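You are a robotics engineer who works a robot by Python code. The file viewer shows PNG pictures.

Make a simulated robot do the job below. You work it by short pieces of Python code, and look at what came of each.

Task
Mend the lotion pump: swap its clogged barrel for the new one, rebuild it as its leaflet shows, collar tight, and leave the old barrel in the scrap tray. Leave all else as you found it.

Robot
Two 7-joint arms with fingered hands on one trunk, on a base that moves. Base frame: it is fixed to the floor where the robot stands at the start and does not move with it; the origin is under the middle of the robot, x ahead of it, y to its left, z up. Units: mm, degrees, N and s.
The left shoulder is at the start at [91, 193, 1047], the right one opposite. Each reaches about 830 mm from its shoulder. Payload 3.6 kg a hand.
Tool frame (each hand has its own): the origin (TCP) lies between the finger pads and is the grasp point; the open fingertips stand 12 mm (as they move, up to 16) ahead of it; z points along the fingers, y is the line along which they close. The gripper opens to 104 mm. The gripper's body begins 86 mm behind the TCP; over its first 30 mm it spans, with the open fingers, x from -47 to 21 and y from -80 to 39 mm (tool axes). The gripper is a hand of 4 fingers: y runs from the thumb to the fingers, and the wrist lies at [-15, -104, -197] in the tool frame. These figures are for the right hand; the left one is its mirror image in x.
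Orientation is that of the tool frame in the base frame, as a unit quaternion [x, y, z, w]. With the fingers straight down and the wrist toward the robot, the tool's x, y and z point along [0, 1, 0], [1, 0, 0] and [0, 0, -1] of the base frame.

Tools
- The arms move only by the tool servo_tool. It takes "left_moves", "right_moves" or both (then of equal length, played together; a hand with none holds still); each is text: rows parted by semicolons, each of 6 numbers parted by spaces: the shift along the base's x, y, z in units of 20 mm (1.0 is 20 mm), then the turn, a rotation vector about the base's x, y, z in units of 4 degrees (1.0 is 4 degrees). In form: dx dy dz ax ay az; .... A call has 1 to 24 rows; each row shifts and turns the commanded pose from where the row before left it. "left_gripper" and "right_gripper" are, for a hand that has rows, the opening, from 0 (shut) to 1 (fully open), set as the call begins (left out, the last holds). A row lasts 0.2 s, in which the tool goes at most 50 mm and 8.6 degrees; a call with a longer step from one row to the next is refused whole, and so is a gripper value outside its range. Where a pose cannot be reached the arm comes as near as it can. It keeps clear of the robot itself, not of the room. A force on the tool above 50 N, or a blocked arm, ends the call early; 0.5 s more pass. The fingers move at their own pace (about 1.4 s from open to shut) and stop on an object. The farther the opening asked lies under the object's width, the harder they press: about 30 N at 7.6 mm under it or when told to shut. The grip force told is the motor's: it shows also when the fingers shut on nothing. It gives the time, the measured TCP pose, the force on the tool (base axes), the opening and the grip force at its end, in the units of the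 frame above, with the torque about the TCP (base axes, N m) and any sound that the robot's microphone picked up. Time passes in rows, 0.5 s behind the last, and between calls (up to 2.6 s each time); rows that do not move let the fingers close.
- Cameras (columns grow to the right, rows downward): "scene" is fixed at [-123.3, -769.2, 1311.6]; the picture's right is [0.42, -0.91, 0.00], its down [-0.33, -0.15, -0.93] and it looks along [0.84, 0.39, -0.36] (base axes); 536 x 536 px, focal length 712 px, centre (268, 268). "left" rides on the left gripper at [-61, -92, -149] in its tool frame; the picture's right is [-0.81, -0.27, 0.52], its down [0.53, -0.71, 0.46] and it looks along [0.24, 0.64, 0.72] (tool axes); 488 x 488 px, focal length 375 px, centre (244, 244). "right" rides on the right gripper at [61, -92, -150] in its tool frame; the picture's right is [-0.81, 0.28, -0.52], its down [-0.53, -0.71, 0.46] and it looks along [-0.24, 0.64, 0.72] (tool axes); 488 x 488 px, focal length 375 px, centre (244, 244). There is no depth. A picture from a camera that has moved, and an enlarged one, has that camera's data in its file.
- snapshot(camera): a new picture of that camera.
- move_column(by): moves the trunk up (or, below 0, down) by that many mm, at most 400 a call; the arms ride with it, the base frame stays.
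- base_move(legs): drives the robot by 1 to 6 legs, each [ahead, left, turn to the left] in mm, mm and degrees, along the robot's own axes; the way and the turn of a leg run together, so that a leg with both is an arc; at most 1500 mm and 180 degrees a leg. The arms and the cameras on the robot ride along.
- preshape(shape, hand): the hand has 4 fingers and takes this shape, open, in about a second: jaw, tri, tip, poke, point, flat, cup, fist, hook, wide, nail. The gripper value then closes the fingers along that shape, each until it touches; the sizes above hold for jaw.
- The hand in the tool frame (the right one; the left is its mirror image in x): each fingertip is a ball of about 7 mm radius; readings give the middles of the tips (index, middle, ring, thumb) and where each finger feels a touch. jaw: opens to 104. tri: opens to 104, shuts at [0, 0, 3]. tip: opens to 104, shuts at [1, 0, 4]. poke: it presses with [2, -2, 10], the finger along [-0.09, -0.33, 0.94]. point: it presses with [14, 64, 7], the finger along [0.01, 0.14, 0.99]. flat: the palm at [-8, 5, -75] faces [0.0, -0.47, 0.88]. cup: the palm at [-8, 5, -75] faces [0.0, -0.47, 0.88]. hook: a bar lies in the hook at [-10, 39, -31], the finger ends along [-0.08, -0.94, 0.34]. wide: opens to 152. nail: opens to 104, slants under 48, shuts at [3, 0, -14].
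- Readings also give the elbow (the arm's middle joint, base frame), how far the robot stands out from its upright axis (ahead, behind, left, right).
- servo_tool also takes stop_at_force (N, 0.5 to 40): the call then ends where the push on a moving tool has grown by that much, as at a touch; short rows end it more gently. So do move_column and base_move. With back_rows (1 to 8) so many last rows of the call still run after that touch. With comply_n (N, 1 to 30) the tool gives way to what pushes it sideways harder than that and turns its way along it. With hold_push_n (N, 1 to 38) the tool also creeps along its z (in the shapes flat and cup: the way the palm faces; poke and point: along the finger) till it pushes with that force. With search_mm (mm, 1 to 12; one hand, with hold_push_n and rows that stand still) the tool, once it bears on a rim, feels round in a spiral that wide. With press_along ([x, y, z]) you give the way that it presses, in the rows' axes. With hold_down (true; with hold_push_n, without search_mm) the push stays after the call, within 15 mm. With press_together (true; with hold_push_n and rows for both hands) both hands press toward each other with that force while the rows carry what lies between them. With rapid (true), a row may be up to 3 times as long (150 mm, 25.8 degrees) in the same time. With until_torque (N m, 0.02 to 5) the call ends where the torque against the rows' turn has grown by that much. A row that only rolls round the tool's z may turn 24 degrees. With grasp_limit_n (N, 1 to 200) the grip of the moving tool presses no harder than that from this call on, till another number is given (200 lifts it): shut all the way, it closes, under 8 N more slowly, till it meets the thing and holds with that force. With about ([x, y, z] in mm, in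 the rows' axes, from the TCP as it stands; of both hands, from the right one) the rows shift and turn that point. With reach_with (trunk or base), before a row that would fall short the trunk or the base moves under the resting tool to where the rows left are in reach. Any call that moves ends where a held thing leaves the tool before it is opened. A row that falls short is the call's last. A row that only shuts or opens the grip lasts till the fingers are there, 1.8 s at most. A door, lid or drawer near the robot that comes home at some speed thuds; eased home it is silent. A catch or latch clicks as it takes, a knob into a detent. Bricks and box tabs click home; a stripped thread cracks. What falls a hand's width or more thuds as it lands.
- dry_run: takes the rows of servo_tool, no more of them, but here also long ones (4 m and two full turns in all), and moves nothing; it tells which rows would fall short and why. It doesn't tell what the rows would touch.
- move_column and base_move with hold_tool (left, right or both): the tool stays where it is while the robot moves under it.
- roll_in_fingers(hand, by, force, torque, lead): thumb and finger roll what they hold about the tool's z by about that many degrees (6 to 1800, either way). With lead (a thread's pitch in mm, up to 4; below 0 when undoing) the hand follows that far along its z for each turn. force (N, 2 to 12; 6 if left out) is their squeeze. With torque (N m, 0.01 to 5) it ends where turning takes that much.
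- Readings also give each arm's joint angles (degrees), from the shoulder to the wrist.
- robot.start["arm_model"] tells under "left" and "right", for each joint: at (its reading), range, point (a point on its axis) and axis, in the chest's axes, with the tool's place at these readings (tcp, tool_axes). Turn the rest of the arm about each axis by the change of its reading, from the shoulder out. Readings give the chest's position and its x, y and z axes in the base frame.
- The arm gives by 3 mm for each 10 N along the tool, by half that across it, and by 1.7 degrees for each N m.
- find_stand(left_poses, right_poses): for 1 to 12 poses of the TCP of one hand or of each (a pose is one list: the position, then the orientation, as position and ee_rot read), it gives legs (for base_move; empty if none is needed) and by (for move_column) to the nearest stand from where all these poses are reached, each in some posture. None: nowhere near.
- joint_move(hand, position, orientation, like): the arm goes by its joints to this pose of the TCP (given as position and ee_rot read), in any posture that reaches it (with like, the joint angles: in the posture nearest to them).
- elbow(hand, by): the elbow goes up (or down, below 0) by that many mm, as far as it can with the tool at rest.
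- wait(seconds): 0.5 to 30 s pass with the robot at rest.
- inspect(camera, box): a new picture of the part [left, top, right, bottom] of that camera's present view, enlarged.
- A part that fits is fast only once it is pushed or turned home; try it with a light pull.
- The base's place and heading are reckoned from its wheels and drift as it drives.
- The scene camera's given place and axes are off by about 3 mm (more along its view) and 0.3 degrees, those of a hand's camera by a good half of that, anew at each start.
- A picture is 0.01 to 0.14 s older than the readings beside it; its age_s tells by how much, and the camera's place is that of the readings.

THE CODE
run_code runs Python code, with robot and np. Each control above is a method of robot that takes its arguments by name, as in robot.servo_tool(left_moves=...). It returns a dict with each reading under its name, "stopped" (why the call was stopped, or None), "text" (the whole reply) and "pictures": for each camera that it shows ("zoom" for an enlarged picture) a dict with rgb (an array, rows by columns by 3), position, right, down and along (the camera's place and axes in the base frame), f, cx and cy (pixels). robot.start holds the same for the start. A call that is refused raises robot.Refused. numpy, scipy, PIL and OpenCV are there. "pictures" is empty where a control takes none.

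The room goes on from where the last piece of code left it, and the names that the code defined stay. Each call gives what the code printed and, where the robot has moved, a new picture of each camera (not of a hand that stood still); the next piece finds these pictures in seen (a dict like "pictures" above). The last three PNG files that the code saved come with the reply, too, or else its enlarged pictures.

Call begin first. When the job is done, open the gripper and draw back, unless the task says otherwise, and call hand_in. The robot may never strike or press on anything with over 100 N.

Request:
begin()

```text
The code runs in /workdir/runs/start0.
clock: 0.0
left_position: [481.7, -46.1, 1093.0]
left_ee_rot: [0.707, 0.708, 0.0, 0.0]
left_force: [-0.3, 0.5, 0.4]
left_ft_torque: [-0.01, -0.04, -0.01]
left_opening: 103.8
left_gripper_force: 0.1
left_shape: jaw
left_fingertips: [[-6.9, 57.3, 3.1], [11.3, 58.5, 3.6], [27.5, 60.0, 0.3], [-0.4, -59.0, 2.5]]
left_joint angles: [145.3, 11.6, -65.6, 98.0, -105.0, 112.2, -100.1]
left_elbow: [379.0, 229.2, 1162.8]
right_position: [264.6, -405.9, 1071.7]
right_ee_rot: [0.707, 0.707, 0.0, 0.0]
right_force: [0.2, 0.4, 0.4]
right_ft_torque: [-0.01, -0.02, 0.0]
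right_opening: 103.3
right_gripper_force: 0.1
right_shape: jaw
right_fingertips: [[6.9, 57.9, 2.8], [-11.4, 58.6, 4.5], [-27.9, 58.5, -0.1], [0.2, -58.4, 1.9]]
right_joint angles: [-10.7, 74.7, 113.6, 125.8, 107.3, -115.2, 24.1]
right_elbow: [41.5, -501.4, 1016.9]
trunk travel left (down, up): [-275.0, 261.0]
robot x, y, heading: [-0.5, 1.3, -0.3]
stands out: [559.0, 288.0, 293.0, 566.0]
chest position: [74.9, -1.4, 1058.9]
chest axes: [[0.8142, 0.0, -0.5806], [0.0, 1.0, 0.0], [0.5806, 0.0, 0.8142]]
at 0 s; pictures: scene, right, left
```

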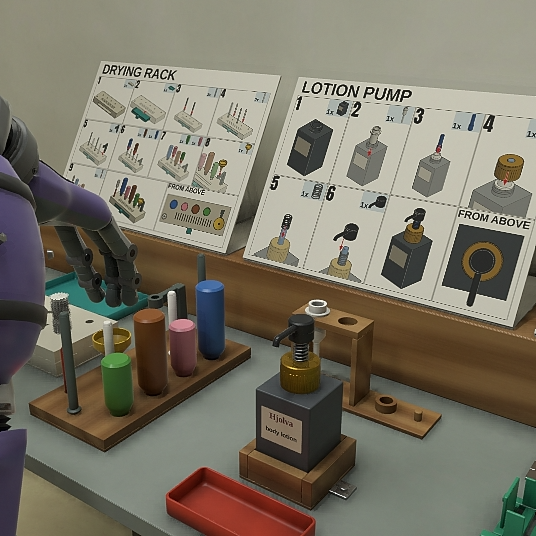

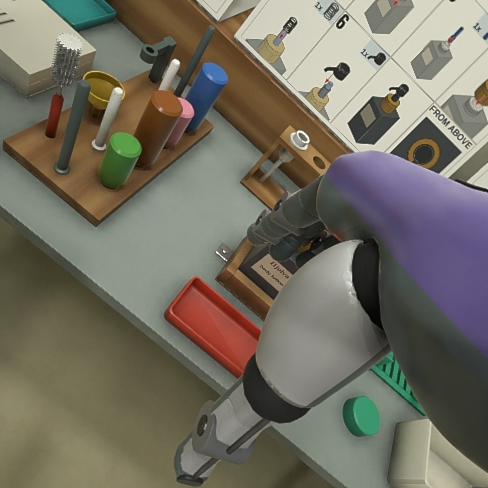

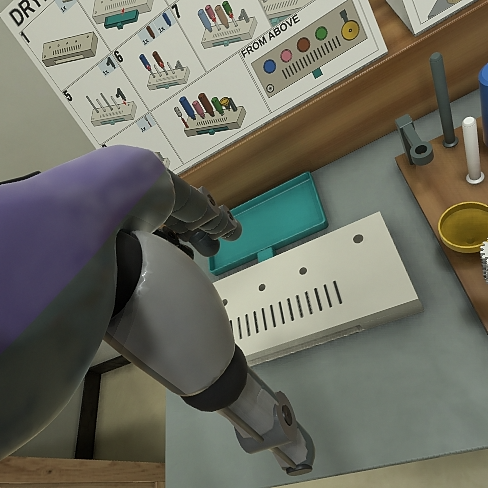

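```python
from PIL import Image
import os
print(robot.start.keys())
def sv(p,name):
    Image.fromarray(np.asarray(p['rgb']).astype('uint8')).save(name)
for nm,box in [('a',[240,70,400,230]),('b',[385,80,536,230]),('c',[240,170,400,330])]:
    r=robot.inspect(camera='scene',box=box)
    print(r['pictures'].keys(), r['pictures']['zoom']['rgb'].shape)
    sv(r['pictures']['zoom'],nm+'.png')
print({k:v for k,v in r['pictures']['zoom'].items() if k!='rgb'})
print(robot.start['arm_model'])
```

```text
dict_keys(['stopped', 'text', 'clock', 'left_position', 'left_ee_rot', 'left_force', 'left_ft_torque', 'left_opening', 'left_gripper_force', 'left_shape', 'left_fingertips', 'left_joint angles', 'left_elbow', 'right_position', 'right_ee_rot', 'right_force', 'right_ft_torque', 'right_opening', 'right_gripper_force', 'right_shape', 'right_fingertips', 'right_joint angles', 'right_elbow', 'trunk travel left (down, up)', 'robot x, y, heading', 'stands out', 'chest position', 'chest axes', 'pictures', 'arm_model'])
dict_keys(['zoom']) (536, 536, 3)
dict_keys(['zoom']) (536, 536, 3)
dict_keys(['zoom']) (536, 536, 3)
{'position': array([-123.3, -769.2, 1311.6]), 'right': array([ 0.4213, -0.9069,  0.    ]), 'down': array([-0.3299, -0.1532, -0.9315]), 'along': array([ 0.8448,  0.3924, -0.3637]), 'f': 2384.2, 'cx': 93.8, 'cy': 328.3, 'age_s': 0.106}
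{'left': {'at': [145.29, 11.57, -65.57, 98.04, -104.98, 112.24, -100.13], 'range': [[-66.0, 170.0], [-23.0, 147.0], [-147.0, 147.0], [2.0, 144.0], [-164.0, 164.0], [-115.0, 115.0], [-172.0, 172.0]], 'point': [[20.0, 124.6, 0.0], [20.0, 192.6, 0.0], [72.2, 211.4, 75.4], [187.2, 229.2, 262.5], [173.6, 147.3, 312.2], [112.5, -31.1, 364.9], [165.0, -31.1, 348.3]], 'axis': [[0.0, -1.0, 0.0], [-0.8221, 0.0, 0.5694], [-0.5578, -0.2005, -0.8054], [0.7957, -0.4052, -0.4502], [0.3117, 0.9112, -0.2692], [0.2959, 0.1761, 0.9388], [-0.9537, -0.0003, 0.3007]], 'slides': [False, False, False, False, False, False, False], 'tcp': [312.1, -46.1, 265.0], 'tool_axes': [[-0.0003, 1.0, -0.0002], [0.8141, 0.0004, 0.5807], [0.5807, 0.0, -0.8141]]}, 'right': {'at': [-10.74, 74.75, 113.64, 125.83, 107.32, -115.17, 24.1], 'range': [[-66.0, 170.0], [-23.0, 147.0], [-147.0, 147.0], [2.0, 144.0], [-164.0, 164.0], [-115.0, 115.0], [-172.0, 172.0]], 'point': [[20.0, -124.6, 0.0], [20.0, -192.6, 0.0], [15.4, -282.9, -24.2], [-2.0, -500.7, -53.1], [-21.5, -493.5, 41.3], [-52.3, -421.2, 220.6], [0.2, -421.1, 204.1]], 'axis': [[0.0, -1.0, 0.0], [-0.9825, 0.0, 0.1864], [-0.049, -0.9648, -0.2585], [-0.9722, 0.1055, -0.2093], [-0.1571, 0.3694, 0.9159], [0.1234, -0.9128, 0.3893], [0.9536, 0.0005, -0.301]], 'slides': [False, False, False, False, False, False, False], 'tcp': [147.2, -406.1, 120.6], 'tool_axes': [[-0.0005, 1.0, 0.0], [0.8143, 0.0004, 0.5805], [0.5805, 0.0003, -0.8143]]}}
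at 0 s; pictures: a.png, b.png, c.png
```

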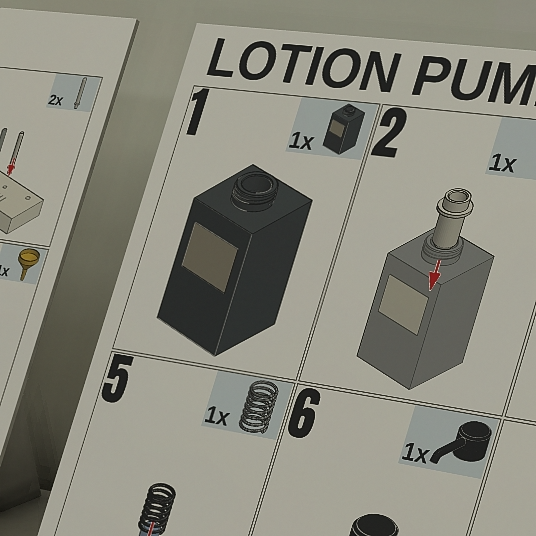

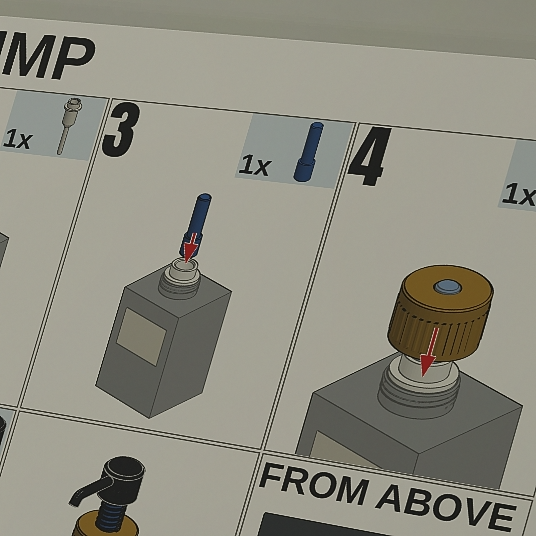

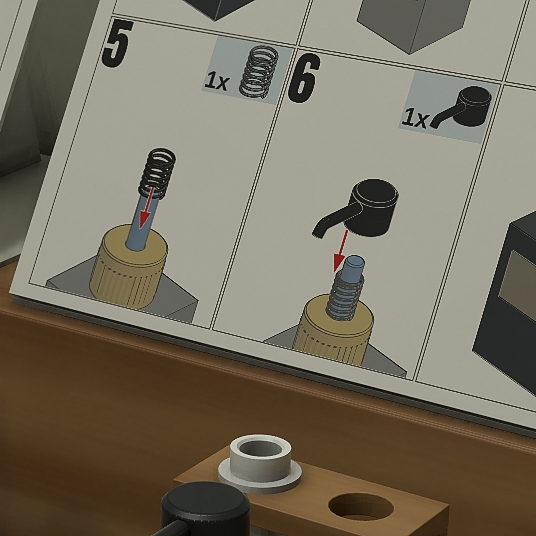

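```python
for nm,box in [('a',[376,170,536,330]),('b',[250,285,370,405]),('c',[225,290,455,520])]:
    r=robot.inspect(camera='scene',box=box)
    sv(r['pictures']['zoom'],nm+'.png')
```

```text
at 0 s; pictures: a.png, b.png, c.png
```

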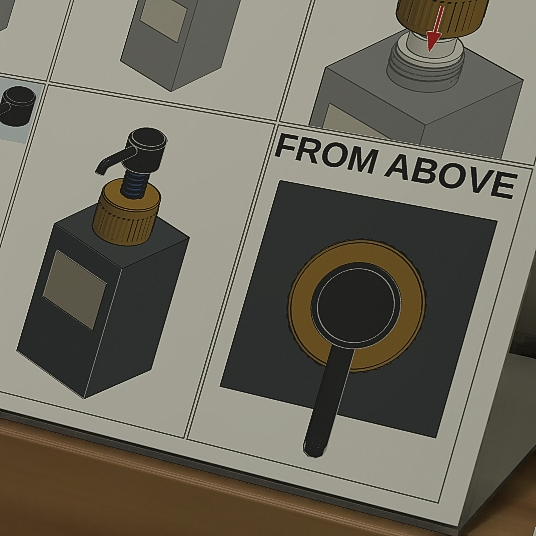

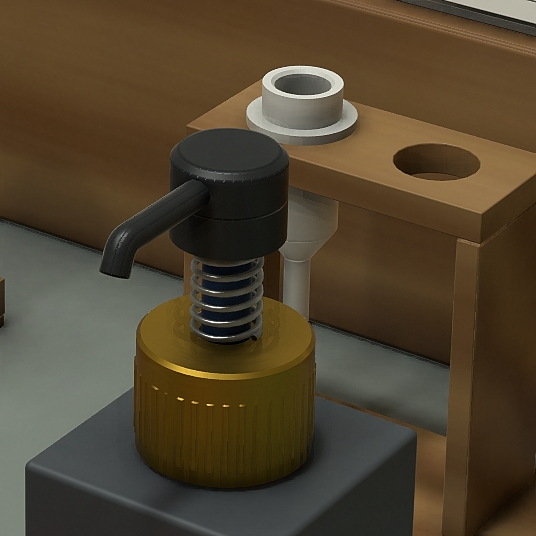

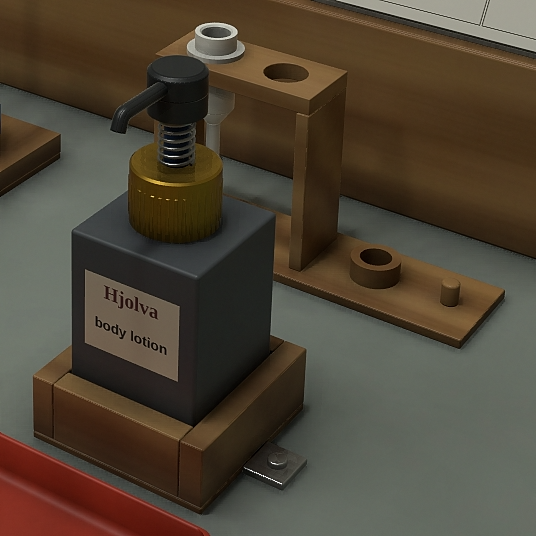

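```python
from scipy.spatial.transform import Rotation as Rot
import cv2
np.set_printoptions(precision=2,suppress=True,linewidth=150)
def ray(p,u,v):
    d=np.array(p['along'])+(u-p['cx'])/p['f']*np.array(p['right'])+(v-p['cy'])/p['f']*np.array(p['down'])
    return np.array(p['position'],float),d/np.linalg.norm(d)
def tri(*obs):
    A=np.zeros((3,3));b=np.zeros(3);R=[]
    for p,u,v in obs:
        o,d=ray(p,u,v);M=np.eye(3)-np.outer(d,d);A+=M;b+=M@o;R.append((o,M))
    x=np.linalg.solve(A,b)
    return x,[round(float(np.linalg.norm(M@(x-o))),2) for o,M in R]
def onz(p,u,v,z):
    o,d=ray(p,u,v);return o+d*(z-o[2])/d[2]
def proj(p,X):
    X=np.array(X,float)-np.array(p['position'])
    z=X@np.array(p['along'])
    return np.stack([p['cx']+p['f']*(X@np.array(p['right']))/z,p['cy']+p['f']*(X@np.array(p['down']))/z],-1)
S0=robot.start['pictures']['scene'];R0=robot.start['pictures']['right']
print('barrel top',tri((S0,317.5,303),(R0,301,137)))
print('hole',tri((S0,348,321),(R0,320,162)))
print('tray corner',tri((S0,203,467),(R0,195,277)))
print('green top',tri((S0,116,360),(R0,123,145)))
print('board corner',tri((S0,105,450),(R0,97,225)))
r=robot.inspect(camera='right',box=[200,110,360,270]);sv(r['pictures']['zoom'],'a.png')
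r=robot.inspect(camera='right',box=[150,200,330,380]);sv(r['pictures']['zoom'],'b.png')
print(r['text'])
```

```text
barrel top (array([ 684.36, -466.44,  926.71]), [0.59, 0.59])
hole (array([ 674.14, -513.48,  916.45]), [2.63, 2.63])
tray corner (array([ 434.79, -431.74,  824.48]), [0.58, 0.58])
green top (array([ 497.01, -275.22,  889.07]), [0.8, 0.8])
board corner (array([ 437.92, -296.41,  804.23]), [1.23, 1.23])
2.71 times; it has an f, cx and cy of its own
at 0 s; pictures: a.png, b.png
```

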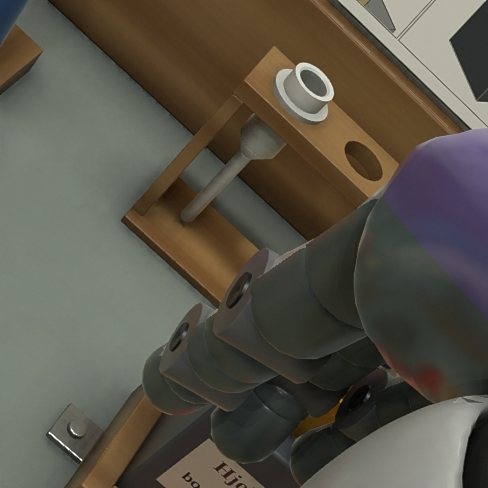

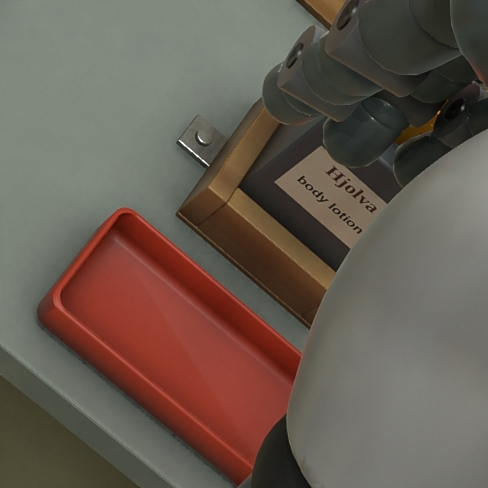

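```python
st=dict(robot.start)
def upd(r):
    global st
    for k,v in r.items():
        if k!='pictures': st[k]=v
    return r
def pose(h): return np.array(st[h+'_position'],float),Rot.from_quat(st[h+'_ee_rot'])
RD=Rot.from_matrix(np.array([[0,1,0],[1,0,0],[0,0,-1]]).T)
def down(yaw=0): return Rot.from_euler('z',yaw,degrees=True)*RD
def rows(dp,rv,n):
    return ';'.join([' '.join('%.5f'%x for x in list(np.array(dp)/n/20)+list(np.array(rv)/n/4))]*n)
def show(r,h='right'):
    p,R=pose(h)
    e=(R*RD.inv()).as_rotvec(degrees=True)
    print(h,'t',r.get('clock'),'p',p,'rv',e,'F',r.get(h+'_force'),'T',r.get(h+'_ft_torque'),'open',r.get(h+'_opening'),'gf',r.get(h+'_gripper_force'),'stop',r.get('stopped'))
def rel(h,dp=(0,0,0),rv=(0,0,0),step=25,astep=6,n=None,grip=None,hold=0,quiet=False,**kw):
    dp=np.array(dp,float);rv=np.array(rv,float)
    if n is None: n=int(max(1,np.ceil(np.linalg.norm(dp)/step),np.ceil(np.linalg.norm(rv)/astep)))
    left=n
    while left>0:
        k=min(left,24-hold)
        s=rows(dp*k/n,rv*k/n,k)
        if left==k and hold: s+=';'+';'.join(['0 0 0 0 0 0']*hold)
        a={h+'_moves':s}
        if grip is not None: a[h+'_gripper']=grip
        r=upd(robot.servo_tool(**a,**kw));left-=k
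        if r['stopped']: break
    if not quiet: show(r,h)
    return r
def goto(h,p=None,R=None,**kw):
    p0,R0_=pose(h)
    dp=np.zeros(3) if p is None else np.array(p,float)-p0
    rv=np.zeros(3) if R is None else (R*R0_.inv()).as_rotvec(degrees=True)
    return rel(h,dp,rv,**kw)
def dry(h,p,R):
    p0,R0_=pose(h)
    r=robot.dry_run(**{h+'_moves':rows(np.array(p,float)-p0,(R*R0_.inv()).as_rotvec(degrees=True),8)})
    print(r['text'])
for nm,u,v,z in [('nest front corner',313,510,804),('nest left',239,478,804),('nest right',355,467,804),('peg',418,420,812),('ring',386,411,812),('plate corner',422,439,804),('tray l',166,497,824),('tray r',316,518,824),('edge',100,506,804)]:
    print(nm,onz(S0,u,v,z))
for p in [(545,-490,980),(684,-466,1000),(670,-590,830),(420,-490,850)]:
    for y in (0,-30):
        print(p,y);dry('right',p,down(y))
```

```text
nest front corner [ 443.1  -558.11  804.  ]
nest left [ 457.22 -463.83  804.  ]
nest right [ 530.6  -575.07  804.  ]
peg [ 643.12 -619.54  812.  ]
ring [ 646.12 -577.61  812.  ]
plate corner [ 616.87 -631.52  804.  ]
tray l [ 375.21 -421.5   824.  ]
tray r [ 411.18 -573.41  824.  ]
edge [ 354.1  -351.78  804.  ]
(545, -490, 980) 0
every row is in reach
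right fingertips at the last pose, as now bent (base frame): [[603.0, -484.0, 976.0], [604.0, -501.0, 975.0], [604.0, -518.0, 979.0], [486.0, -490.0, 977.0]]
(545, -490, 980) -30
every row is in reach
right fingertips at the last pose, as now bent (base frame): [[598.0, -514.0, 976.0], [590.0, -529.0, 975.0], [582.0, -544.0, 979.0], [494.0, -461.0, 977.0]]
(684, -466, 1000) 0
every row is in reach
right fingertips at the last pose, as now bent (base frame): [[742.0, -460.0, 996.0], [743.0, -477.0, 995.0], [743.0, -494.0, 999.0], [625.0, -466.0, 997.0]]
(684, -466, 1000) -30
every row is in reach
right fingertips at the last pose, as now bent (base frame): [[737.0, -490.0, 996.0], [729.0, -505.0, 995.0], [721.0, -520.0, 999.0], [633.0, -437.0, 997.0]]
(670, -590, 830) 0
right hand would fall short: row 8 (row 8: the arm is stretched; short by 29.0 mm and 0.0 degrees; no clear posture reaches the last pose from here; it does with the base 100.0 mm ahead and 0.0 to the left; it does with the tool turned by [-21.0, -21.0, 0.0] degrees about the base axes; with reach_with the robot looks for a place from which the rows are in reach)
right fingertips at the last pose, as now bent (base frame): [[728.0, -584.0, 827.0], [729.0, -601.0, 826.0], [729.0, -618.0, 830.0], [611.0, -590.0, 828.0]]
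(670, -590, 830) -30
every row is in reach
right fingertips at the last pose, as now bent (base frame): [[723.0, -614.0, 827.0], [716.0, -629.0, 826.0], [707.0, -644.0, 830.0], [619.0, -561.0, 828.0]]
(420, -490, 850) 0
every row is in reach
right fingertips at the last pose, as now bent (base frame): [[478.0, -484.0, 847.0], [479.0, -501.0, 846.0], [479.0, -518.0, 850.0], [361.0, -490.0, 848.0]]
(420, -490, 850) -30
every row is in reach
right fingertips at the last pose, as now bent (base frame): [[473.0, -514.0, 847.0], [465.0, -529.0, 846.0], [457.0, -544.0, 850.0], [369.0, -461.0, 848.0]]
at 0 s; pictures: scene
```

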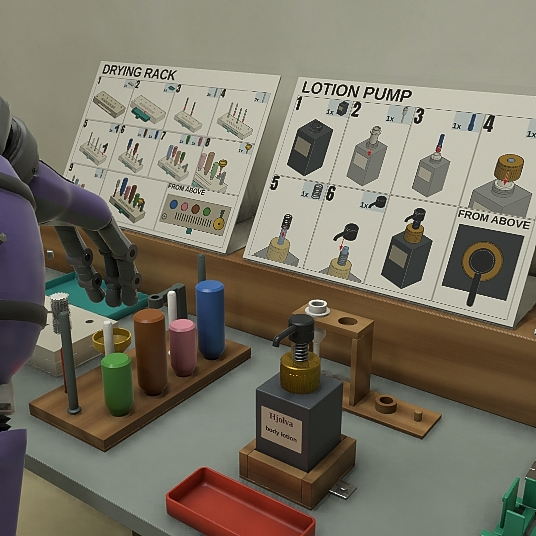

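```python
dry('right',(250,-450,1071),down(-70))
r=goto('right',(250,-450,1071),down(-70))
print(r['text'])
```

```text
right hand would fall short: row 6, 7, 8 (row 6: joint 3, 6 at its end (1 is at the shoulder); short by 5.0 mm and 8.0 degrees; another posture of the arm reaches the last pose; with reach_with the robot looks for a place from which the rows are in reach)
right fingertips at the last pose, as now bent (base frame): [[276.0, -502.0, 1067.0], [260.0, -509.0, 1066.0], [244.0, -515.0, 1070.0], [230.0, -395.0, 1068.0]]
right t 1.9 p [ 255.  -434.6 1069.4] rv [  0.08   0.08 -43.44] F [-0.2, -0.2, 0.3] T [0.03, -0.01, -0.04] open 103.3 gf 0.1 stop None
clock: 1.9
left_position: [481.7, -46.1, 1092.7]
left_ee_rot: [0.707, 0.708, 0.0, 0.0]
left_force: [0.0, 0.5, -0.5]
left_ft_torque: [-0.03, 0.0, -0.03]
left_opening: 103.8
left_gripper_force: 0.1
left_shape: jaw
left_fingertips: [[-6.9, 57.3, 3.1], [11.3, 58.5, 3.6], [27.5, 60.0, 0.3], [-0.4, -59.0, 2.5]]
left_joint angles: [145.5, 11.5, -65.5, 97.9, -104.9, 112.3, -100.2]
left_elbow: [377.7, 228.6, 1165.6]
right_position: [255.0, -434.6, 1069.4]
right_ee_rot: [0.918, 0.395, 0.0, -0.001]
right_force: [-0.2, -0.2, 0.3]
right_ft_torque: [0.03, -0.01, -0.04]
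right_opening: 103.3
right_gripper_force: 0.1
right_shape: jaw
right_fingertips: [[6.9, 57.9, 2.8], [-11.4, 58.6, 4.5], [-27.9, 58.5, -0.1], [0.2, -58.4, 1.9]]
right_joint angles: [-54.1, 68.2, 147.3, 132.5, 95.7, -115.3, 58.7]
right_elbow: [-11.4, -489.0, 1070.0]
right hand out of reach, approached as far as the arm can: row 8 (row 8: joint 3, 6 at its end (1 is at the shoulder); short by 2.0 mm and 3.0 degrees)
right joints allow a turn about the tool's z of: [0.0, -120.0]
trunk travel left (down, up): [-275.0, 261.0]
robot x, y, heading: [-0.5, 1.3, -0.3]
stands out: [559.0, 289.0, 293.0, 562.0]
chest position: [75.5, -0.7, 1057.2]
chest axes: [[0.8136, 0.0, -0.5815], [0.0, 1.0, 0.0], [0.5815, 0.0, 0.8136]]
at 2 s; pictures: scene, right
```

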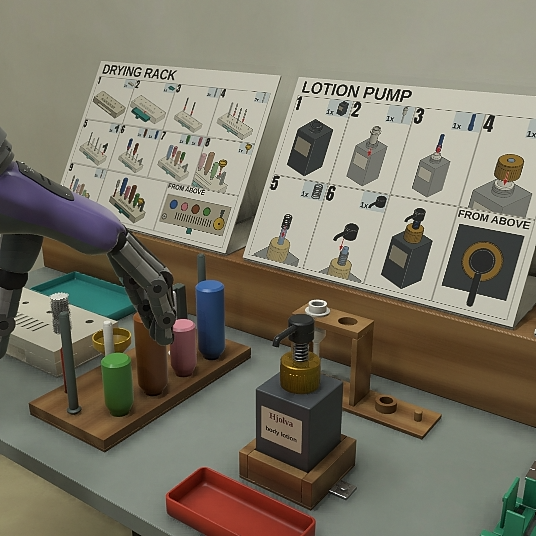

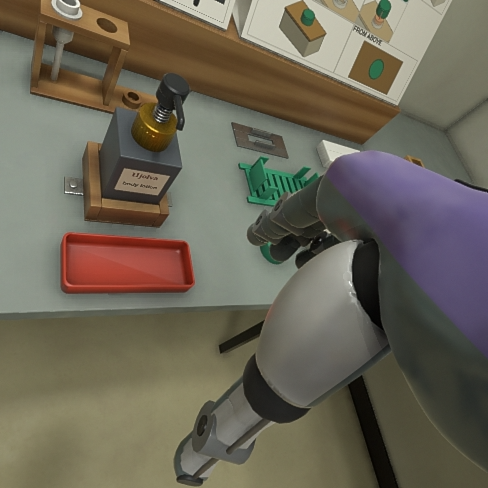

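```python
def zoom(cam,box,name=None):
    r=robot.inspect(camera=cam,box=[float(b) for b in box]);p=r['pictures']['zoom']
    if name: sv(p,name)
    return p
def zat(cam,X,half=45,name=None,pic=None):
    if pic is None: pic=robot.snapshot(camera=cam)['pictures'][cam]
    u,v=proj(pic,X);W=pic['rgb'].shape[0]
    u=np.clip(u,half,W-half);v=np.clip(v,half,W-half)
    return zoom(cam,[round(u-half),round(v-half),round(u-half)+2*half,round(v-half)+2*half],name)
R1=seen['right']
Z1=zoom('right',[110,60,210,160],'a.png')
Z2=zoom('right',[20,0,150,130],'b.png')
Z3=zoom('right',[50,100,210,260],'c.png')
```

```text
at 2 s; pictures: a.png, b.png, c.png
```

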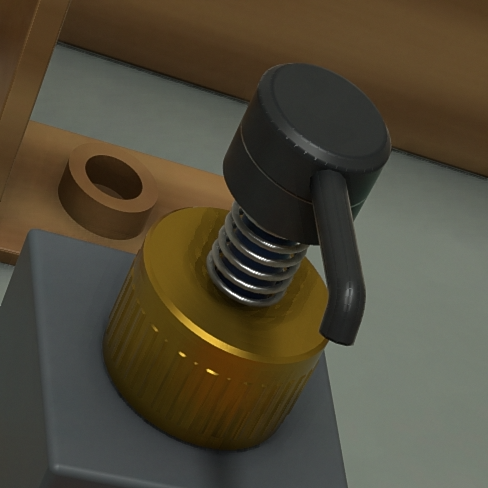

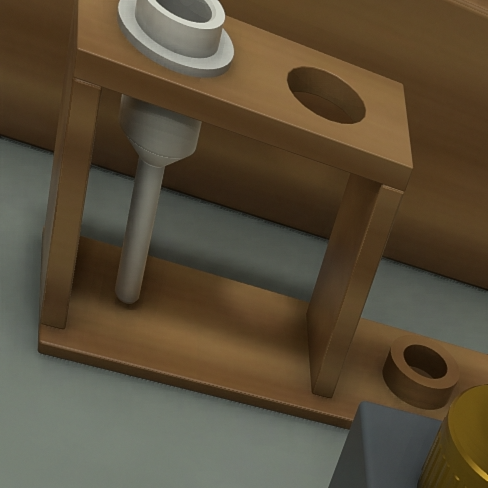

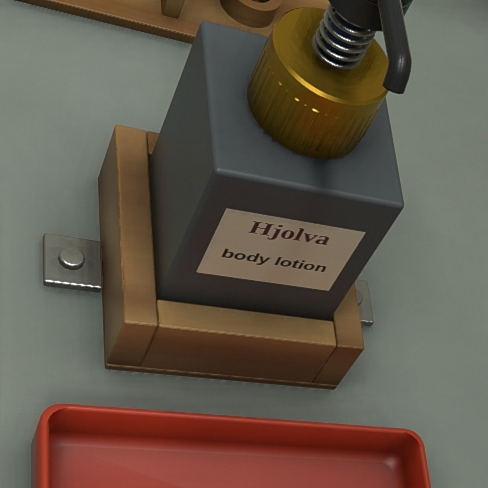

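```python
from scipy.optimize import least_squares
SZ=zoom('scene',[250,285,370,405])
SZ2=zoom('scene',[225,290,455,520])
print('head top',tri((SZ,229,152),(Z1,324,112)))
print('spout tip',tri((SZ,115,275),(Z1,337,340)))
print('collar top',tri((SZ,225,333),(Z1,247,280)))
print('ring top',tri((SZ2,375,258),(Z1,114,176)))
print('hole',tri((SZ,436,162),(Z2,326,95)))
print('bottle FL',tri((SZ2,72,229),(Z3,215,171)))
print('bottle FR',tri((SZ2,197,276),(Z3,403,206)))
print('bottle BL',onz(Z3,203,21,905))
AM=robot.start['arm_model']
def fk(h,q,chest=None,all=False):
    m=AM[h];cp,ca=chest if chest else (np.array(st['chest position']),np.array(st['chest axes']).T)
    R=np.eye(3);t=np.zeros(3);pts=[]
    for i in range(7):
        a=np.array(m['axis'][i]);a=a/np.linalg.norm(a);p=np.array(m['point'][i])
        pts.append(cp+ca@(R@p+t))
        Ri=Rot.from_rotvec(a*np.radians(q[i]-m['at'][i])).as_matrix()
        t=t+R@(p-Ri@p);R=R@Ri
    P=cp+ca@(R@np.array(m['tcp'])+t);M=Rot.from_matrix(ca@R@np.array(m['tool_axes']).T)
    return (P,M,pts) if all else (P,M)
P,M,pts=fk('right',st['right_joint angles'],all=True);print(P,M.as_quat(),np.array(pts))
def ik(h,p,R,q0,chest=None,w=0.02):
    rg=np.array(AM[h]['range']);mid=rg.mean(1);hw=(rg[:,1]-rg[:,0])/2
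    def f(q):
        P,M=fk(h,q,chest)
        return np.r_[P-p,(M*R.inv()).as_rotvec(degrees=True)*3,w*30*((q-mid)/hw)**4]
    s=least_squares(f,np.clip(q0,rg[:,0]+1,rg[:,1]-1),bounds=(rg[:,0],rg[:,1]),max_nfev=60)
    P,M,pts=fk(h,s.x,chest,all=True)
    return s.x,np.linalg.norm(s.fun[:6]),pts[3],np.min(np.minimum(s.x-rg[:,0],rg[:,1]-s.x))
rng=np.random.default_rng(0)
import time;t0=time.time()
cp,ca=np.array(st['chest position']),np.array(st['chest axes']).T
for dy in (0,-200):
  for p in [(495,-519,960),(684,-466,920),(645,-620,830)]:
    for y in (-30,0,40):
        out=[]
        for q0 in ([60,50,60,80,100,-90,60],[130,20,60,90,100,-100,100],[20,60,80,90,-70,90,-150]):
            q,e,el,mg=ik('right',np.array(p,float),down(y),np.array(q0,float),(cp+[0,dy,0],ca))
            out.append('%s e%.0f m%.0f'%(np.round(q).astype(int),e,mg))
        print(dy,p,y,' | '.join(out))
print(time.time()-t0)
```

```text
head top (array([ 500.68, -517.71,  992.37]), [0.2, 0.2])
spout tip (array([ 453.37, -509.77,  980.53]), [0.14, 0.14])
collar top (array([ 499.13, -518.42,  945.98]), [0.64, 0.64])
ring top (array([ 660.73, -573.37,  818.91]), [1.08, 1.08])
hole (array([ 673.48, -512.63,  914.03]), [0.57, 0.57])
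bottle FL (array([ 472.61, -477.82,  913.95]), [0.44, 0.44])
bottle FR (array([ 459.45, -545.  ,  914.62]), [0.24, 0.24])
bottle BL [ 548.55 -495.49  905.  ]
[ 255.82 -435.25 1068.39] [ 0.92  0.4  -0.   -0.  ] [[  91.77 -125.3  1045.57]
 [  91.77 -193.3  1045.57]
 [  57.   -280.2  1045.37]
 [  -9.62 -488.89 1069.56]
 [  49.08 -468.56 1143.62]
 [ 169.85 -374.72 1265.83]
 [ 193.95 -397.36 1221.83]]
0 (495, -519, 960) -30 [ 43 100   3  99  78 -71  42] e0 m44 | [ 87  87 -30  99  68 -83  38] e0 m32 | [  31   94   22   99 -107   78 -140] e0 m32
0 (495, -519, 960) 0 [ 67  88  -9  90  88 -75   0] e0 m40 | [ 69  88 -11  90  88 -75   0] e0 m40 | [ -66   89  122   94  -95   73 -172] e15 m0
0 (495, -519, 960) 40 [106  77 -40  66 102 -94 -49] e0 m21 | [ 98  74 -25  66  96 -98 -48] e0 m17 | [   6  142  -34   66 -151  -69  -99] e0 m5
0 (684, -466, 920) -30 [110  46 -40  59  40 -83  27] e0 m32 | [109  45 -35  59  37 -84  26] e0 m31 | [ -22  134   39   59  -80   50 -139] e0 m13
0 (684, -466, 920) 0 [116  50 -49  49  67 -74  -8] e0 m41 | [113  47 -38  49  59 -77 -10] e0 m38 | [ -39  123   77   60  -90   55 -172] e18 m0
0 (684, -466, 920) 40 [129  37 -41  11  74 -82 -68] e18 m9 | [129  38 -50  11  83 -82 -68] e18 m9 | [  -9  125   23   84  -90   20 -172] e107 m0
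0 (645, -620, 830) -30 [109  48 -31  25  44 -61  -2] e0 m23 | [108  46 -22  25  37 -62  -3] e0 m23 | [ -55  125   84   31  -90   49 -172] e3 m0
0 (645, -620, 830) 0 [115  46 -13  11  47 -62 -47] e17 m9 | [115  45 -10  11  43 -62 -48] e17 m9 | [ -40  114   58   58  -90   33 -172] e59 m0
0 (645, -620, 830) 40 [115  48 -15  11  58 -74 -85] e59 m9 | [115  48 -21  11  64 -73 -85] e59 m9 | [ -50  136  -25   11 -118  -68  -96] e59 m9
-200 (495, -519, 960) -30 [132  72 -75 123  67 -99  75] e0 m16 | [ 18 121  26 123  80 -70  83] e0 m21 | [  14  118   32  123 -101   74  -98] e0 m21
-200 (495, -519, 960) 0 [109  78 -49 121  76 -85  39] e0 m23 | [ 19 107  30 121  86 -63  43] e0 m23 | [  21  108   27  121  -94   62 -137] e0 m23
-200 (495, -519, 960) 40 [ 94  74 -31 107  97 -83 -10] e0 m32 | [ 96  75 -33 107  98 -83 -11] e0 m32 | [ -66  101  125  115  -89   77 -172] e40 m0
-200 (684, -466, 920) -30 [123  40 -71  79  51 -90  63] e0 m25 | [125  41 -75  79  53 -88  64] e0 m27 | [ -33  141   68   79 -107   72 -107] e0 m6
-200 (684, -466, 920) 0 [107  39 -44  79  51 -86  24] e0 m29 | [107  40 -44  79  51 -86  24] e0 m29 | [ -32  134   66   79  -94   55 -143] e0 m13
-200 (684, -466, 920) 40 [120  43 -63  60  90 -74 -25] e0 m41 | [109  35 -36  60  71 -86 -27] e0 m29 | [ -34  129   70   85  -90   47 -172] e53 m0
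-200 (645, -620, 830) -30 [ 88  50 -32  82  36 -83  41] e0 m32 | [101  58 -56  82  47 -76  49] e0 m39 | [ -22  130   33   82 -101   43 -112] e0 m17
-200 (645, -620, 830) 0 [ 88  54 -30  76  57 -72   5] e0 m43 | [ 87  53 -28  76  56 -74   5] e0 m41 | [ -32  120   51   76  -83   38 -165] e0 m7
-200 (645, -620, 830) 40 [103  50 -42  48  87 -78 -51] e0 m37 | [100  47 -30  48  78 -82 -52] e0 m33 | [ -12  127   16   91  -90   10 -172] e78 m0
22.80609107017517
at 2 s; pictures: 025_zoom.png, 026_zoom.png
```

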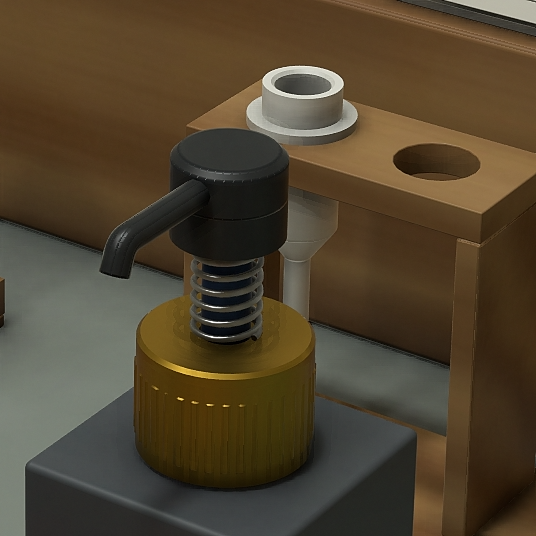

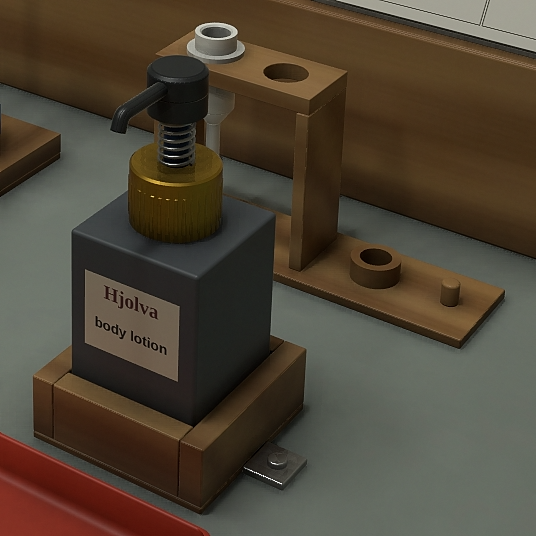

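```python
for u,v in [(536,432),(400,388),(250,336),(536,338),(400,298)]:
    print(u,v,onz(S0,u,v,804))
print(onz(Z2,488,288,804),onz(Z2,0,137,804))
def segd(a,b,c,d):
    t=np.linspace(0,1,40)[:,None];A=a+(b-a)*t;B=c+(d-c)*np.linspace(0,1,120)[:,None]
    return np.min(np.linalg.norm(A[:,None]-B[None],axis=2))
C=np.array(S0['position'])
for dx,dy in ((0,0),(20,-70),(20,-130)):
  for p,y in [((500,-518,960),-10),((500,-518,980),45),((500,-518,980),-65),((684,-466,920),-10),((660,-573,860),-10),((655,-615,830),-10)]:
    out=[]
    for q0 in ([40,90,10,90,80,-70,30],[120,50,-50,90,70,-80,10]):
        ch=(cp+[dx,dy,0],ca)
        q,e,el,mg=ik('right',np.array(p,float),down(y),np.array(q0,float),ch,w=0.005)
        P,M,pts=fk('right',q,ch,all=True)
        out.append('%s e%.0f m%.0f el%s los %.0f %.0f'%(np.round(q).astype(int),e,mg,np.round(el),segd(pts[1],pts[3],C,P),segd(pts[3],pts[5],C,P)))
    print(dx,dy,p,y,' | '.join(out))
```

```text
536 432 [ 690.67 -755.52  804.  ]
400 388 [ 722.1  -575.85  804.  ]
250 336 [ 776.66 -319.91  804.  ]
536 338 [ 959.19 -729.26  804.  ]
400 298 [1021.77 -494.92  804.  ]
[ 729.09 -626.82  804.  ] [ 761.47 -439.96  804.  ]
0 0 (500, -518, 960) -10 [ 43  94   9  93  86 -70  14] e0 m45 el[ 117. -504. 1075.] los 167 103 | [ 98  89 -42  93  82 -75  14] e0 m40 el[ 125. -505. 1053.] los 171 99
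0 0 (500, -518, 980) 45 [  9 115  17  59 149 -77 -70] e0 m15 el[ 178. -474. 1156.] los 165 100 | [124  75 -58  59 106 -97 -55] e0 m18 el[ 199. -488. 1059.] los 149 62
0 0 (500, -518, 980) -65 [ 22 118  14  97  80 -79  83] e0 m29 el[ 155. -466. 1187.] los 185 178 | [ 134   78  -75   97   56 -105   72] e0 m10 el[ 183. -493. 1066.] los 150 131
0 0 (684, -466, 920) -10 [113  49 -45  54  58 -76   5] e0 m39 el[ 310. -417. 1019.] los 184 115 | [115  50 -49  54  60 -75   6] e0 m40 el[ 308. -419. 1024.] los 181 115
0 0 (660, -573, 860) -10 [113  48 -38  28  59 -66 -20] e0 m26 el[ 313. -414. 1022.] los 239 120 | [114  48 -39  28  60 -66 -20] e0 m26 el[ 313. -414. 1022.] los 239 120
0 0 (655, -615, 830) -10 [117  45 -32  11  58 -58 -33] e11 m9 el[ 324. -404. 1034.] los 269 114 | [116  45 -30  11  55 -58 -34] e11 m9 el[ 324. -404. 1034.] los 269 114
20 -70 (500, -518, 960) -10 [ 35  86  25 109  77 -81  27] e0 m34 el[ 138. -575. 1037.] los 127 64 | [ 86  93 -31 109  81 -75  28] e0 m35 el[ 127. -576. 1066.] los 115 68
20 -70 (500, -518, 980) 45 [ 11  99  39  83 123 -79 -45] e0 m36 el[ 160. -568. 1098.] los 90 39 | [116  83 -54  83 111 -89 -40] e0 m26 el[ 178. -570. 1052.] los 105 23
20 -70 (500, -518, 980) -65 [ 24 121  15 110  82 -84  95] e0 m26 el[ 171. -528. 1202.] los 130 130 | [ 142   77  -84  110   62 -111   86] e0 m4 el[ 205. -561. 1077.] los 82 76
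20 -70 (684, -466, 920) -10 [-25 125  56  75  90 -53  31] e0 m22 el[ 293. -505. 1129.] los 106 104 | [113  55 -55  75  61 -77  24] e0 m38 el[ 310. -505. 1019.] los 113 76
20 -70 (660, -573, 860) -10 [ 97  58 -37  65  60 -71   5] e0 m44 el[ 280. -520.  981.] los 159 88 | [102  61 -47  65  65 -68   7] e0 m47 el[ 275. -526.  995.] los 151 88
20 -70 (655, -615, 830) -10 [ 96  58 -35  55  63 -66  -4] e0 m49 el[ 281. -518.  976.] los 177 92 | [ 99  60 -43  55  67 -64  -3] e0 m51 el[ 277. -523.  986.] los 171 93
20 -130 (500, -518, 960) -10 [ 43 102   6 118  83 -68  42] e0 m26 el[ 132. -628. 1115.] los 54 37 | [105  87 -47 118  76 -82  40] e0 m26 el[ 153. -634. 1052.] los 91 30
20 -130 (500, -518, 980) 45 [ 94  78 -27  95 105 -89 -27] e0 m26 el[ 190. -626. 1027.] los 104 14 | [114  82 -53  95 110 -84 -29] e0 m31 el[ 178. -630. 1050.] los 89 11
20 -130 (500, -518, 980) -65 [ 18 125  24 115  85 -87 104] e0 m22 el[ 194. -573. 1217.] los 100 100 | [ 150   71  -93  115   68 -114   98] e0 m1 el[ 230. -609. 1097.] los 27 24
20 -130 (684, -466, 920) -10 [109  50 -50  82  54 -84  31] e0 m31 el[ 327. -547. 1003.] los 90 46 | [116  53 -62  82  60 -79  34] e0 m36 el[ 321. -556. 1025.] los 73 43
20 -130 (660, -573, 860) -10 [ 98  60 -44  77  60 -72  19] e0 m43 el[ 275. -583.  982.] los 113 60 | [104  63 -55  77  64 -68  21] e0 m47 el[ 271. -589. 1001.] los 101 60
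20 -130 (655, -615, 830) -10 [ 89  58 -31  70  57 -70   9] e0 m45 el[ 271. -579.  958.] los 138 68 | [ 99  63 -52  70  66 -63  13] e0 m52 el[ 263. -592.  990.] los 115 67
at 2 s; pictures: none, as the robot has not moved
```

```python
r=upd(robot.joint_move(hand='right',position=[400,-520,1090],orientation=list(down(-10).as_quat()),like=[50,95,0,105,85,-85,25]));show(r);print(r['right_joint angles'])
r=upd(robot.base_move(legs=[[20,-45,0]]));print(r['text'])
for shp in ['tri','tip','nail']:
    r=upd(robot.preshape(shape=shp,hand='right'))
    for g in (0.5,0.3,0.15):
        r=rel('right',n=3,grip=g,quiet=True);print(shp,g,r['right_opening'],r['right_fingertips'])
```

```text
right t 6.5 p [ 401.3 -520.6 1089.7] rv [-0.08 -0.08 -9.82] F [-0.2, -0.7, -0.1] T [0.02, -0.02, -0.02] open 103.5 gf 0.0 stop None
[4.2, 87.0, 77.5, 96.4, 84.0, -101.1, 10.2]
clock: 7.9
left_position: [503.3, -93.2, 1092.7]
left_ee_rot: [0.707, 0.708, 0.0, 0.0]
left_force: [-0.5, 0.9, -0.8]
left_ft_torque: [-0.01, -0.03, 0.0]
left_opening: 103.8
left_gripper_force: 0.0
left_shape: jaw
left_fingertips: [[-6.9, 57.3, 3.1], [11.3, 58.5, 3.6], [27.5, 60.0, 0.3], [-0.4, -59.0, 2.5]]
left_joint angles: [140.5, 11.7, -65.1, 100.3, -108.0, 112.7, -99.5]
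left_elbow: [400.4, 183.9, 1165.3]
right_position: [420.3, -566.1, 1090.0]
right_ee_rot: [0.765, 0.644, 0.0, 0.001]
right_force: [0.6, -0.7, 0.5]
right_ft_torque: [-0.01, 0.02, 0.0]
right_opening: 103.5
right_gripper_force: 0.0
right_shape: jaw
right_fingertips: [[6.9, 57.9, 2.8], [-11.4, 58.6, 4.5], [-27.9, 58.5, -0.1], [0.2, -58.4, 1.9]]
right_joint angles: [4.2, 87.0, 77.5, 96.5, 84.0, -101.1, 10.3]
right_elbow: [120.6, -551.0, 1078.0]
trunk travel left (down, up): [-296.0, 240.0]
robot x, y, heading: [20.1, -45.8, -0.2]
stands out: [559.0, 285.0, 292.0, 592.0]
chest position: [91.0, -46.1, 1078.1]
chest axes: [[0.8248, 0.0, -0.5655], [0.0001, 1.0, 0.0003], [0.5655, -0.0003, 0.8248]]
tri 0.5 51.4 [[9.4, 32.9, 3.9], [-8.6, 32.6, 4.0], [-24.9, -6.9, -55.1], [0.5, -33.7, 2.9]]
tri 0.3 30.0 [[9.4, 23.1, 3.8], [-8.9, 22.6, 3.3], [-24.9, -6.9, -55.1], [-0.4, -23.1, 2.7]]
tri 0.15 16.2 [[8.4, 14.9, 3.3], [-9.4, 14.8, 3.9], [-25.0, -7.2, -55.7], [1.0, -14.8, 3.0]]
tip 0.5 50.3 [[0.1, 33.3, 3.5], [-9.1, -3.1, -47.3], [-25.2, -6.9, -55.0], [-0.2, -33.8, 2.9]]
tip 0.3 29.8 [[-0.1, 23.4, 4.9], [-9.1, -3.1, -47.3], [-25.2, -6.9, -55.0], [-1.4, -23.7, 3.1]]
tip 0.15 11.0 [[0.2, 13.1, 4.0], [-9.1, -3.1, -47.3], [-24.9, -6.9, -56.4], [0.2, -14.6, 3.4]]
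nail 0.5 52.1 [[-0.1, 32.3, -11.1], [-8.8, -2.9, -47.0], [-25.9, -7.3, -54.7], [1.0, -33.0, -12.7]]
nail 0.3 31.0 [[2.0, 22.5, -14.3], [-9.1, -4.7, -46.8], [-25.9, -7.3, -54.7], [2.0, -23.1, -14.8]]
nail 0.15 15.2 [[2.8, 15.5, -13.1], [-9.1, -4.7, -46.8], [-25.9, -7.3, -54.7], [2.9, -16.4, -15.4]]
at 25 s; pictures: scene, right, left
```

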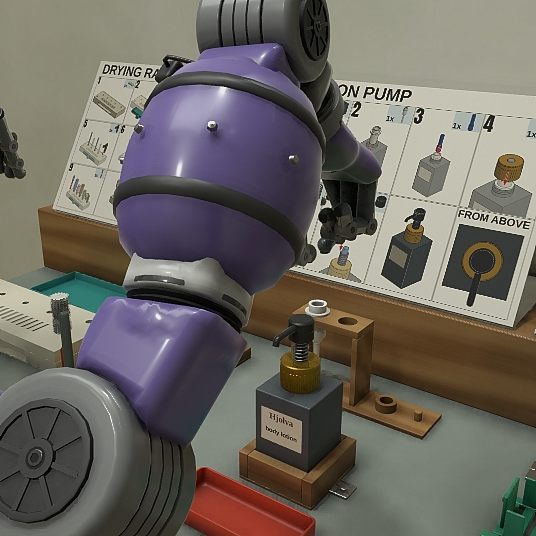

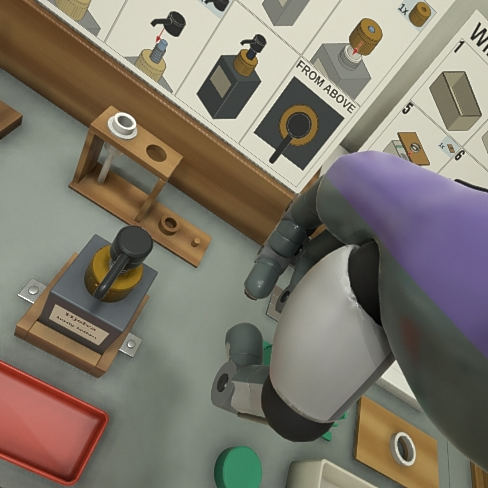

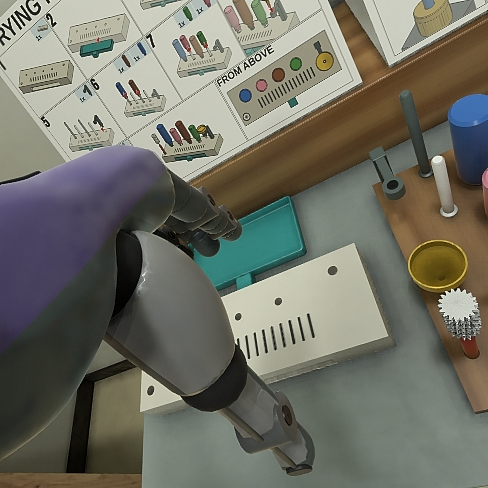

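```python
R2=seen['right']
Z4=zoom('right',[80,215,170,305],'a.png')
Z5=zoom('right',[95,100,185,190],'b.png')
Z6=zoom('right',[140,185,222,267],'c.png')
def camtool(h):
    p=robot.start['pictures'][h];P=np.array(robot.start[h+'_position']);R=Rot.from_quat(robot.start[h+'_ee_rot'])
    return R.inv().apply(np.array(p['position'])-P),R.inv().apply(np.array([p['right'],p['down'],p['along']]))
CT={h:camtool(h) for h in ('left','right')};print(CT)
def campic(h,P,R):
    c,A=CT[h];B=R.apply(A)
    return dict(position=P+R.apply(c),right=B[0],down=B[1],along=B[2],f=375,cx=244,cy=244)
def solve_look(h,cpos,X,uv,q0):
    rg=np.array(AM[h]['range']);mid=rg.mean(1);hw=(rg[:,1]-rg[:,0])/2
    def f(q):
        P,M,pts=fk(h,q,all=True);c=campic(h,P,M)
        o,d=ray(c,*uv);t=np.array(X)-o;t/=np.linalg.norm(t)
        return np.r_[(o-cpos)*0.3,(d-t)*200,8*((q-mid)/hw)**4,max(0,1040-P[2])*0.5,max(0,1050-pts[6][2])*0.5,max(0,1000-pts[3][2])*0.3]
    s=least_squares(f,q0,bounds=(rg[:,0],rg[:,1]),max_nfev=80)
    P,M,pts=fk(h,s.x,all=True);c=campic(h,P,M)
    print('q',np.round(s.x),'cost %.1f'%s.cost,'tcp',P,'cam',c['position'],'wr',pts[5],'el',pts[3],'uv',proj(c,[X,[684,-466,926],[500,-518,1060]]).round().tolist())
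    return s.x,P,M
sol=[]
for uv in [(390,200),(300,90),(400,330)]:
    for q0 in ([140,12,-65,100,-108,100,-99],[110,10,-60,70,-20,40,-40],[100,10,-60,70,0,0,60]):
        sol.append(solve_look('left',np.array([420,-200,1060]),[500,-518,950],uv,np.array(q0,float)))
```

```text
{'left': (array([ -60.47,  -90.39, -150.8 ]), array([[-0.81, -0.28,  0.52],
       [ 0.53, -0.71,  0.45],
       [ 0.24,  0.65,  0.72]])), 'right': (array([  61.1,  -91.1, -150.2]), array([[-0.81,  0.28, -0.52],
       [-0.53, -0.71,  0.46],
       [-0.24,  0.65,  0.72]]))}
q [ 142.    3.  -99.   90. -138.   16. -145.] cost 23.7 tcp [ 534.97 -342.9  1038.6 ] cam [ 419.53 -199.12 1062.43] wr [ 459.78 -151.75 1127.21] el [ 407.52  131.54 1156.07] uv [[391.0, 200.0], [322.0, 391.0], [272.0, 150.0]]
q [ 112.   -3.  -78.  110. -136.   43.   55.] cost 11.6 tcp [ 388.57 -380.66 1039.96] cam [ 422.4  -199.09 1061.32] wr [ 341.5  -165.94 1081.4 ] el [ 411.63  104.14 1004.21] uv [[390.0, 200.0], [672.0, 67.0], [434.0, 329.0]]
q [121.   1. -76.  90.  54. -32.  -3.] cost 2.8 tcp [ 534.11 -344.64 1039.91] cam [ 419.83 -199.37 1059.9 ] wr [ 458.11 -152.83 1126.35] el [ 420.06  125.79 1057.43] uv [[390.0, 200.0], [329.0, 395.0], [270.0, 155.0]]
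q [ 156.   -4. -108.   92. -135.   29. -159.] cost 42.9 tcp [ 553.76 -323.68 1038.76] cam [ 418.1  -198.07 1058.44] wr [ 421.77 -178.29 1145.93] el [ 376.36   97.81 1220.27] uv [[301.0, 90.0], [337.0, 286.0], [172.0, 106.0]]
q [ 111.   -0.  -82.  110. -159.   28.   51.] cost 39.8 tcp [ 381.33 -380.51 1075.89] cam [ 426.92 -200.28 1073.55] wr [ 349.62 -160.41 1051.58] el [411.48 117.01 996.55] uv [[302.0, 90.0], [497.0, -161.0], [387.0, 189.0]]
q [116.  -1. -87. 111.   2. -32. -95.] cost 4.4 tcp [ 394.   -381.62 1084.79] cam [ 420.47 -199.26 1060.06] wr [ 336.9  -168.21 1049.54] el [ 415.85  109.27 1025.05] uv [[300.0, 90.0], [531.0, -108.0], [362.0, 204.0]]
q [ 122.    5.  -85.   88. -134.    8. -138.] cost 14.5 tcp [ 517.51 -356.76 1039.39] cam [ 421.26 -199.32 1062.06] wr [ 485.48 -138.96 1079.15] el [ 420.7   142.35 1057.  ] uv [[400.0, 330.0], [228.0, 453.0], [328.0, 219.0]]
q [127.  -2. -79.  90. -84.  25. 109.] cost 5.3 tcp [ 449.   -382.74 1065.27] cam [ 420.63 -199.08 1059.67] wr [ 436.24 -173.9  1144.37] el [ 418.02  109.25 1086.75] uv [[400.0, 330.0], [519.0, 610.0], [270.0, 353.0]]
q [116.   4. -77.  88.  60. -14.  19.] cost 2.0 tcp [ 515.99 -357.32 1039.89] cam [ 419.76 -199.52 1060.08] wr [ 483.63 -139.45 1078.97] el [ 417.93  137.29 1024.87] uv [[400.0, 330.0], [231.0, 459.0], [325.0, 221.0]]
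at 25 s; pictures: a.png, b.png, c.png
```

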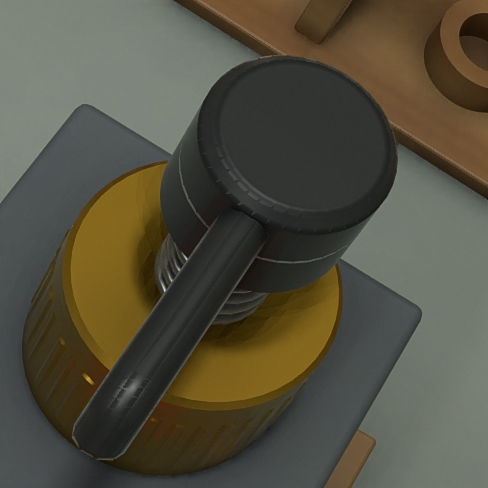

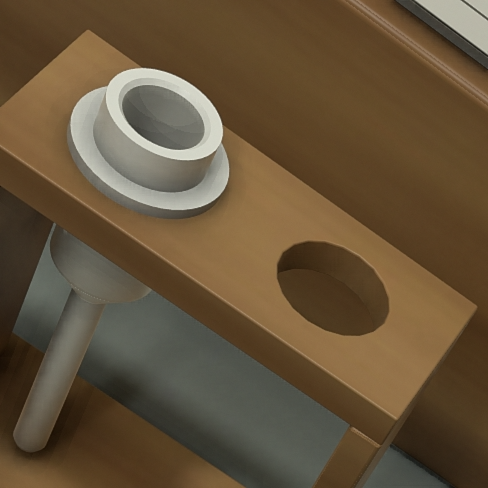

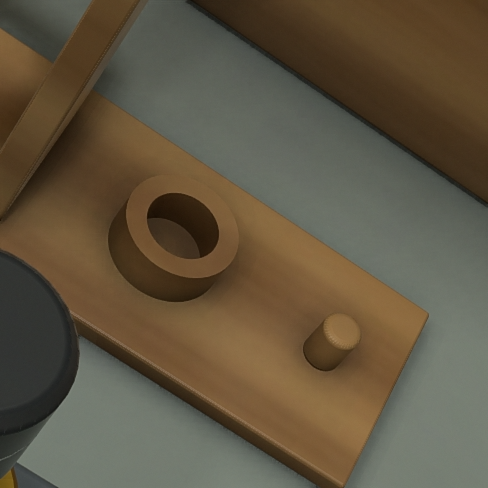

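```python
sol=[]
for uv in [(390,170),(380,110)]:
    for q0 in ([140,12,-65,100,-108,100,-99],[121,1,-76,90,54,-32,-3]):
        sol.append(solve_look('left',np.array([430,-110,1090]),[500,-518,950],uv,np.array(q0,float)))
for q,P,M in sol[:2]:
    dry('left',P,M)
```

```text
q [ 151.   17. -108.  100. -123.    8. -141.] cost 21.4 tcp [ 544.34 -245.96 1039.31] cam [ 427.19 -110.07 1088.05] wr [ 477.69  -58.33 1141.26] el [ 385.75  210.72 1195.86] uv [[391.0, 170.0], [299.0, 311.0], [309.0, 107.0]]
q [114.  14. -63.  99.  68. -44.  -5.] cost 0.6 tcp [ 545.98 -246.3  1039.98] cam [ 429.95 -109.89 1089.96] wr [ 480.93  -58.83 1143.27] el [ 413.85  195.84 1022.97] uv [[390.0, 170.0], [298.0, 311.0], [309.0, 107.0]]
q [ 152.   17. -106.  102. -122.   17. -150.] cost 25.8 tcp [ 557.69 -233.28 1039.47] cam [ 426.92 -110.13 1087.43] wr [ 466.36  -63.85 1153.48] el [ 383.35  209.31 1201.57] uv [[381.0, 110.0], [311.0, 269.0], [287.0, 60.0]]
q [116.  13. -64. 101.  61. -51.  -6.] cost 0.7 tcp [ 559.56 -233.49 1039.99] cam [ 429.98 -109.87 1089.93] wr [ 470.24  -64.26 1155.85] el [ 415.74  192.91 1034.52] uv [[380.0, 110.0], [310.0, 268.0], [287.0, 59.0]]
every row is in reach
left fingertips at the last pose, as now bent (base frame): [[540.0, -297.0, 1066.0], [556.0, -294.0, 1072.0], [570.0, -289.0, 1081.0], [543.0, -196.0, 1006.0]]
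every row is in reach
left fingertips at the last pose, as now bent (base frame): [[541.0, -297.0, 1067.0], [557.0, -294.0, 1072.0], [571.0, -290.0, 1081.0], [545.0, -196.0, 1007.0]]
at 25 s; pictures: scene
```

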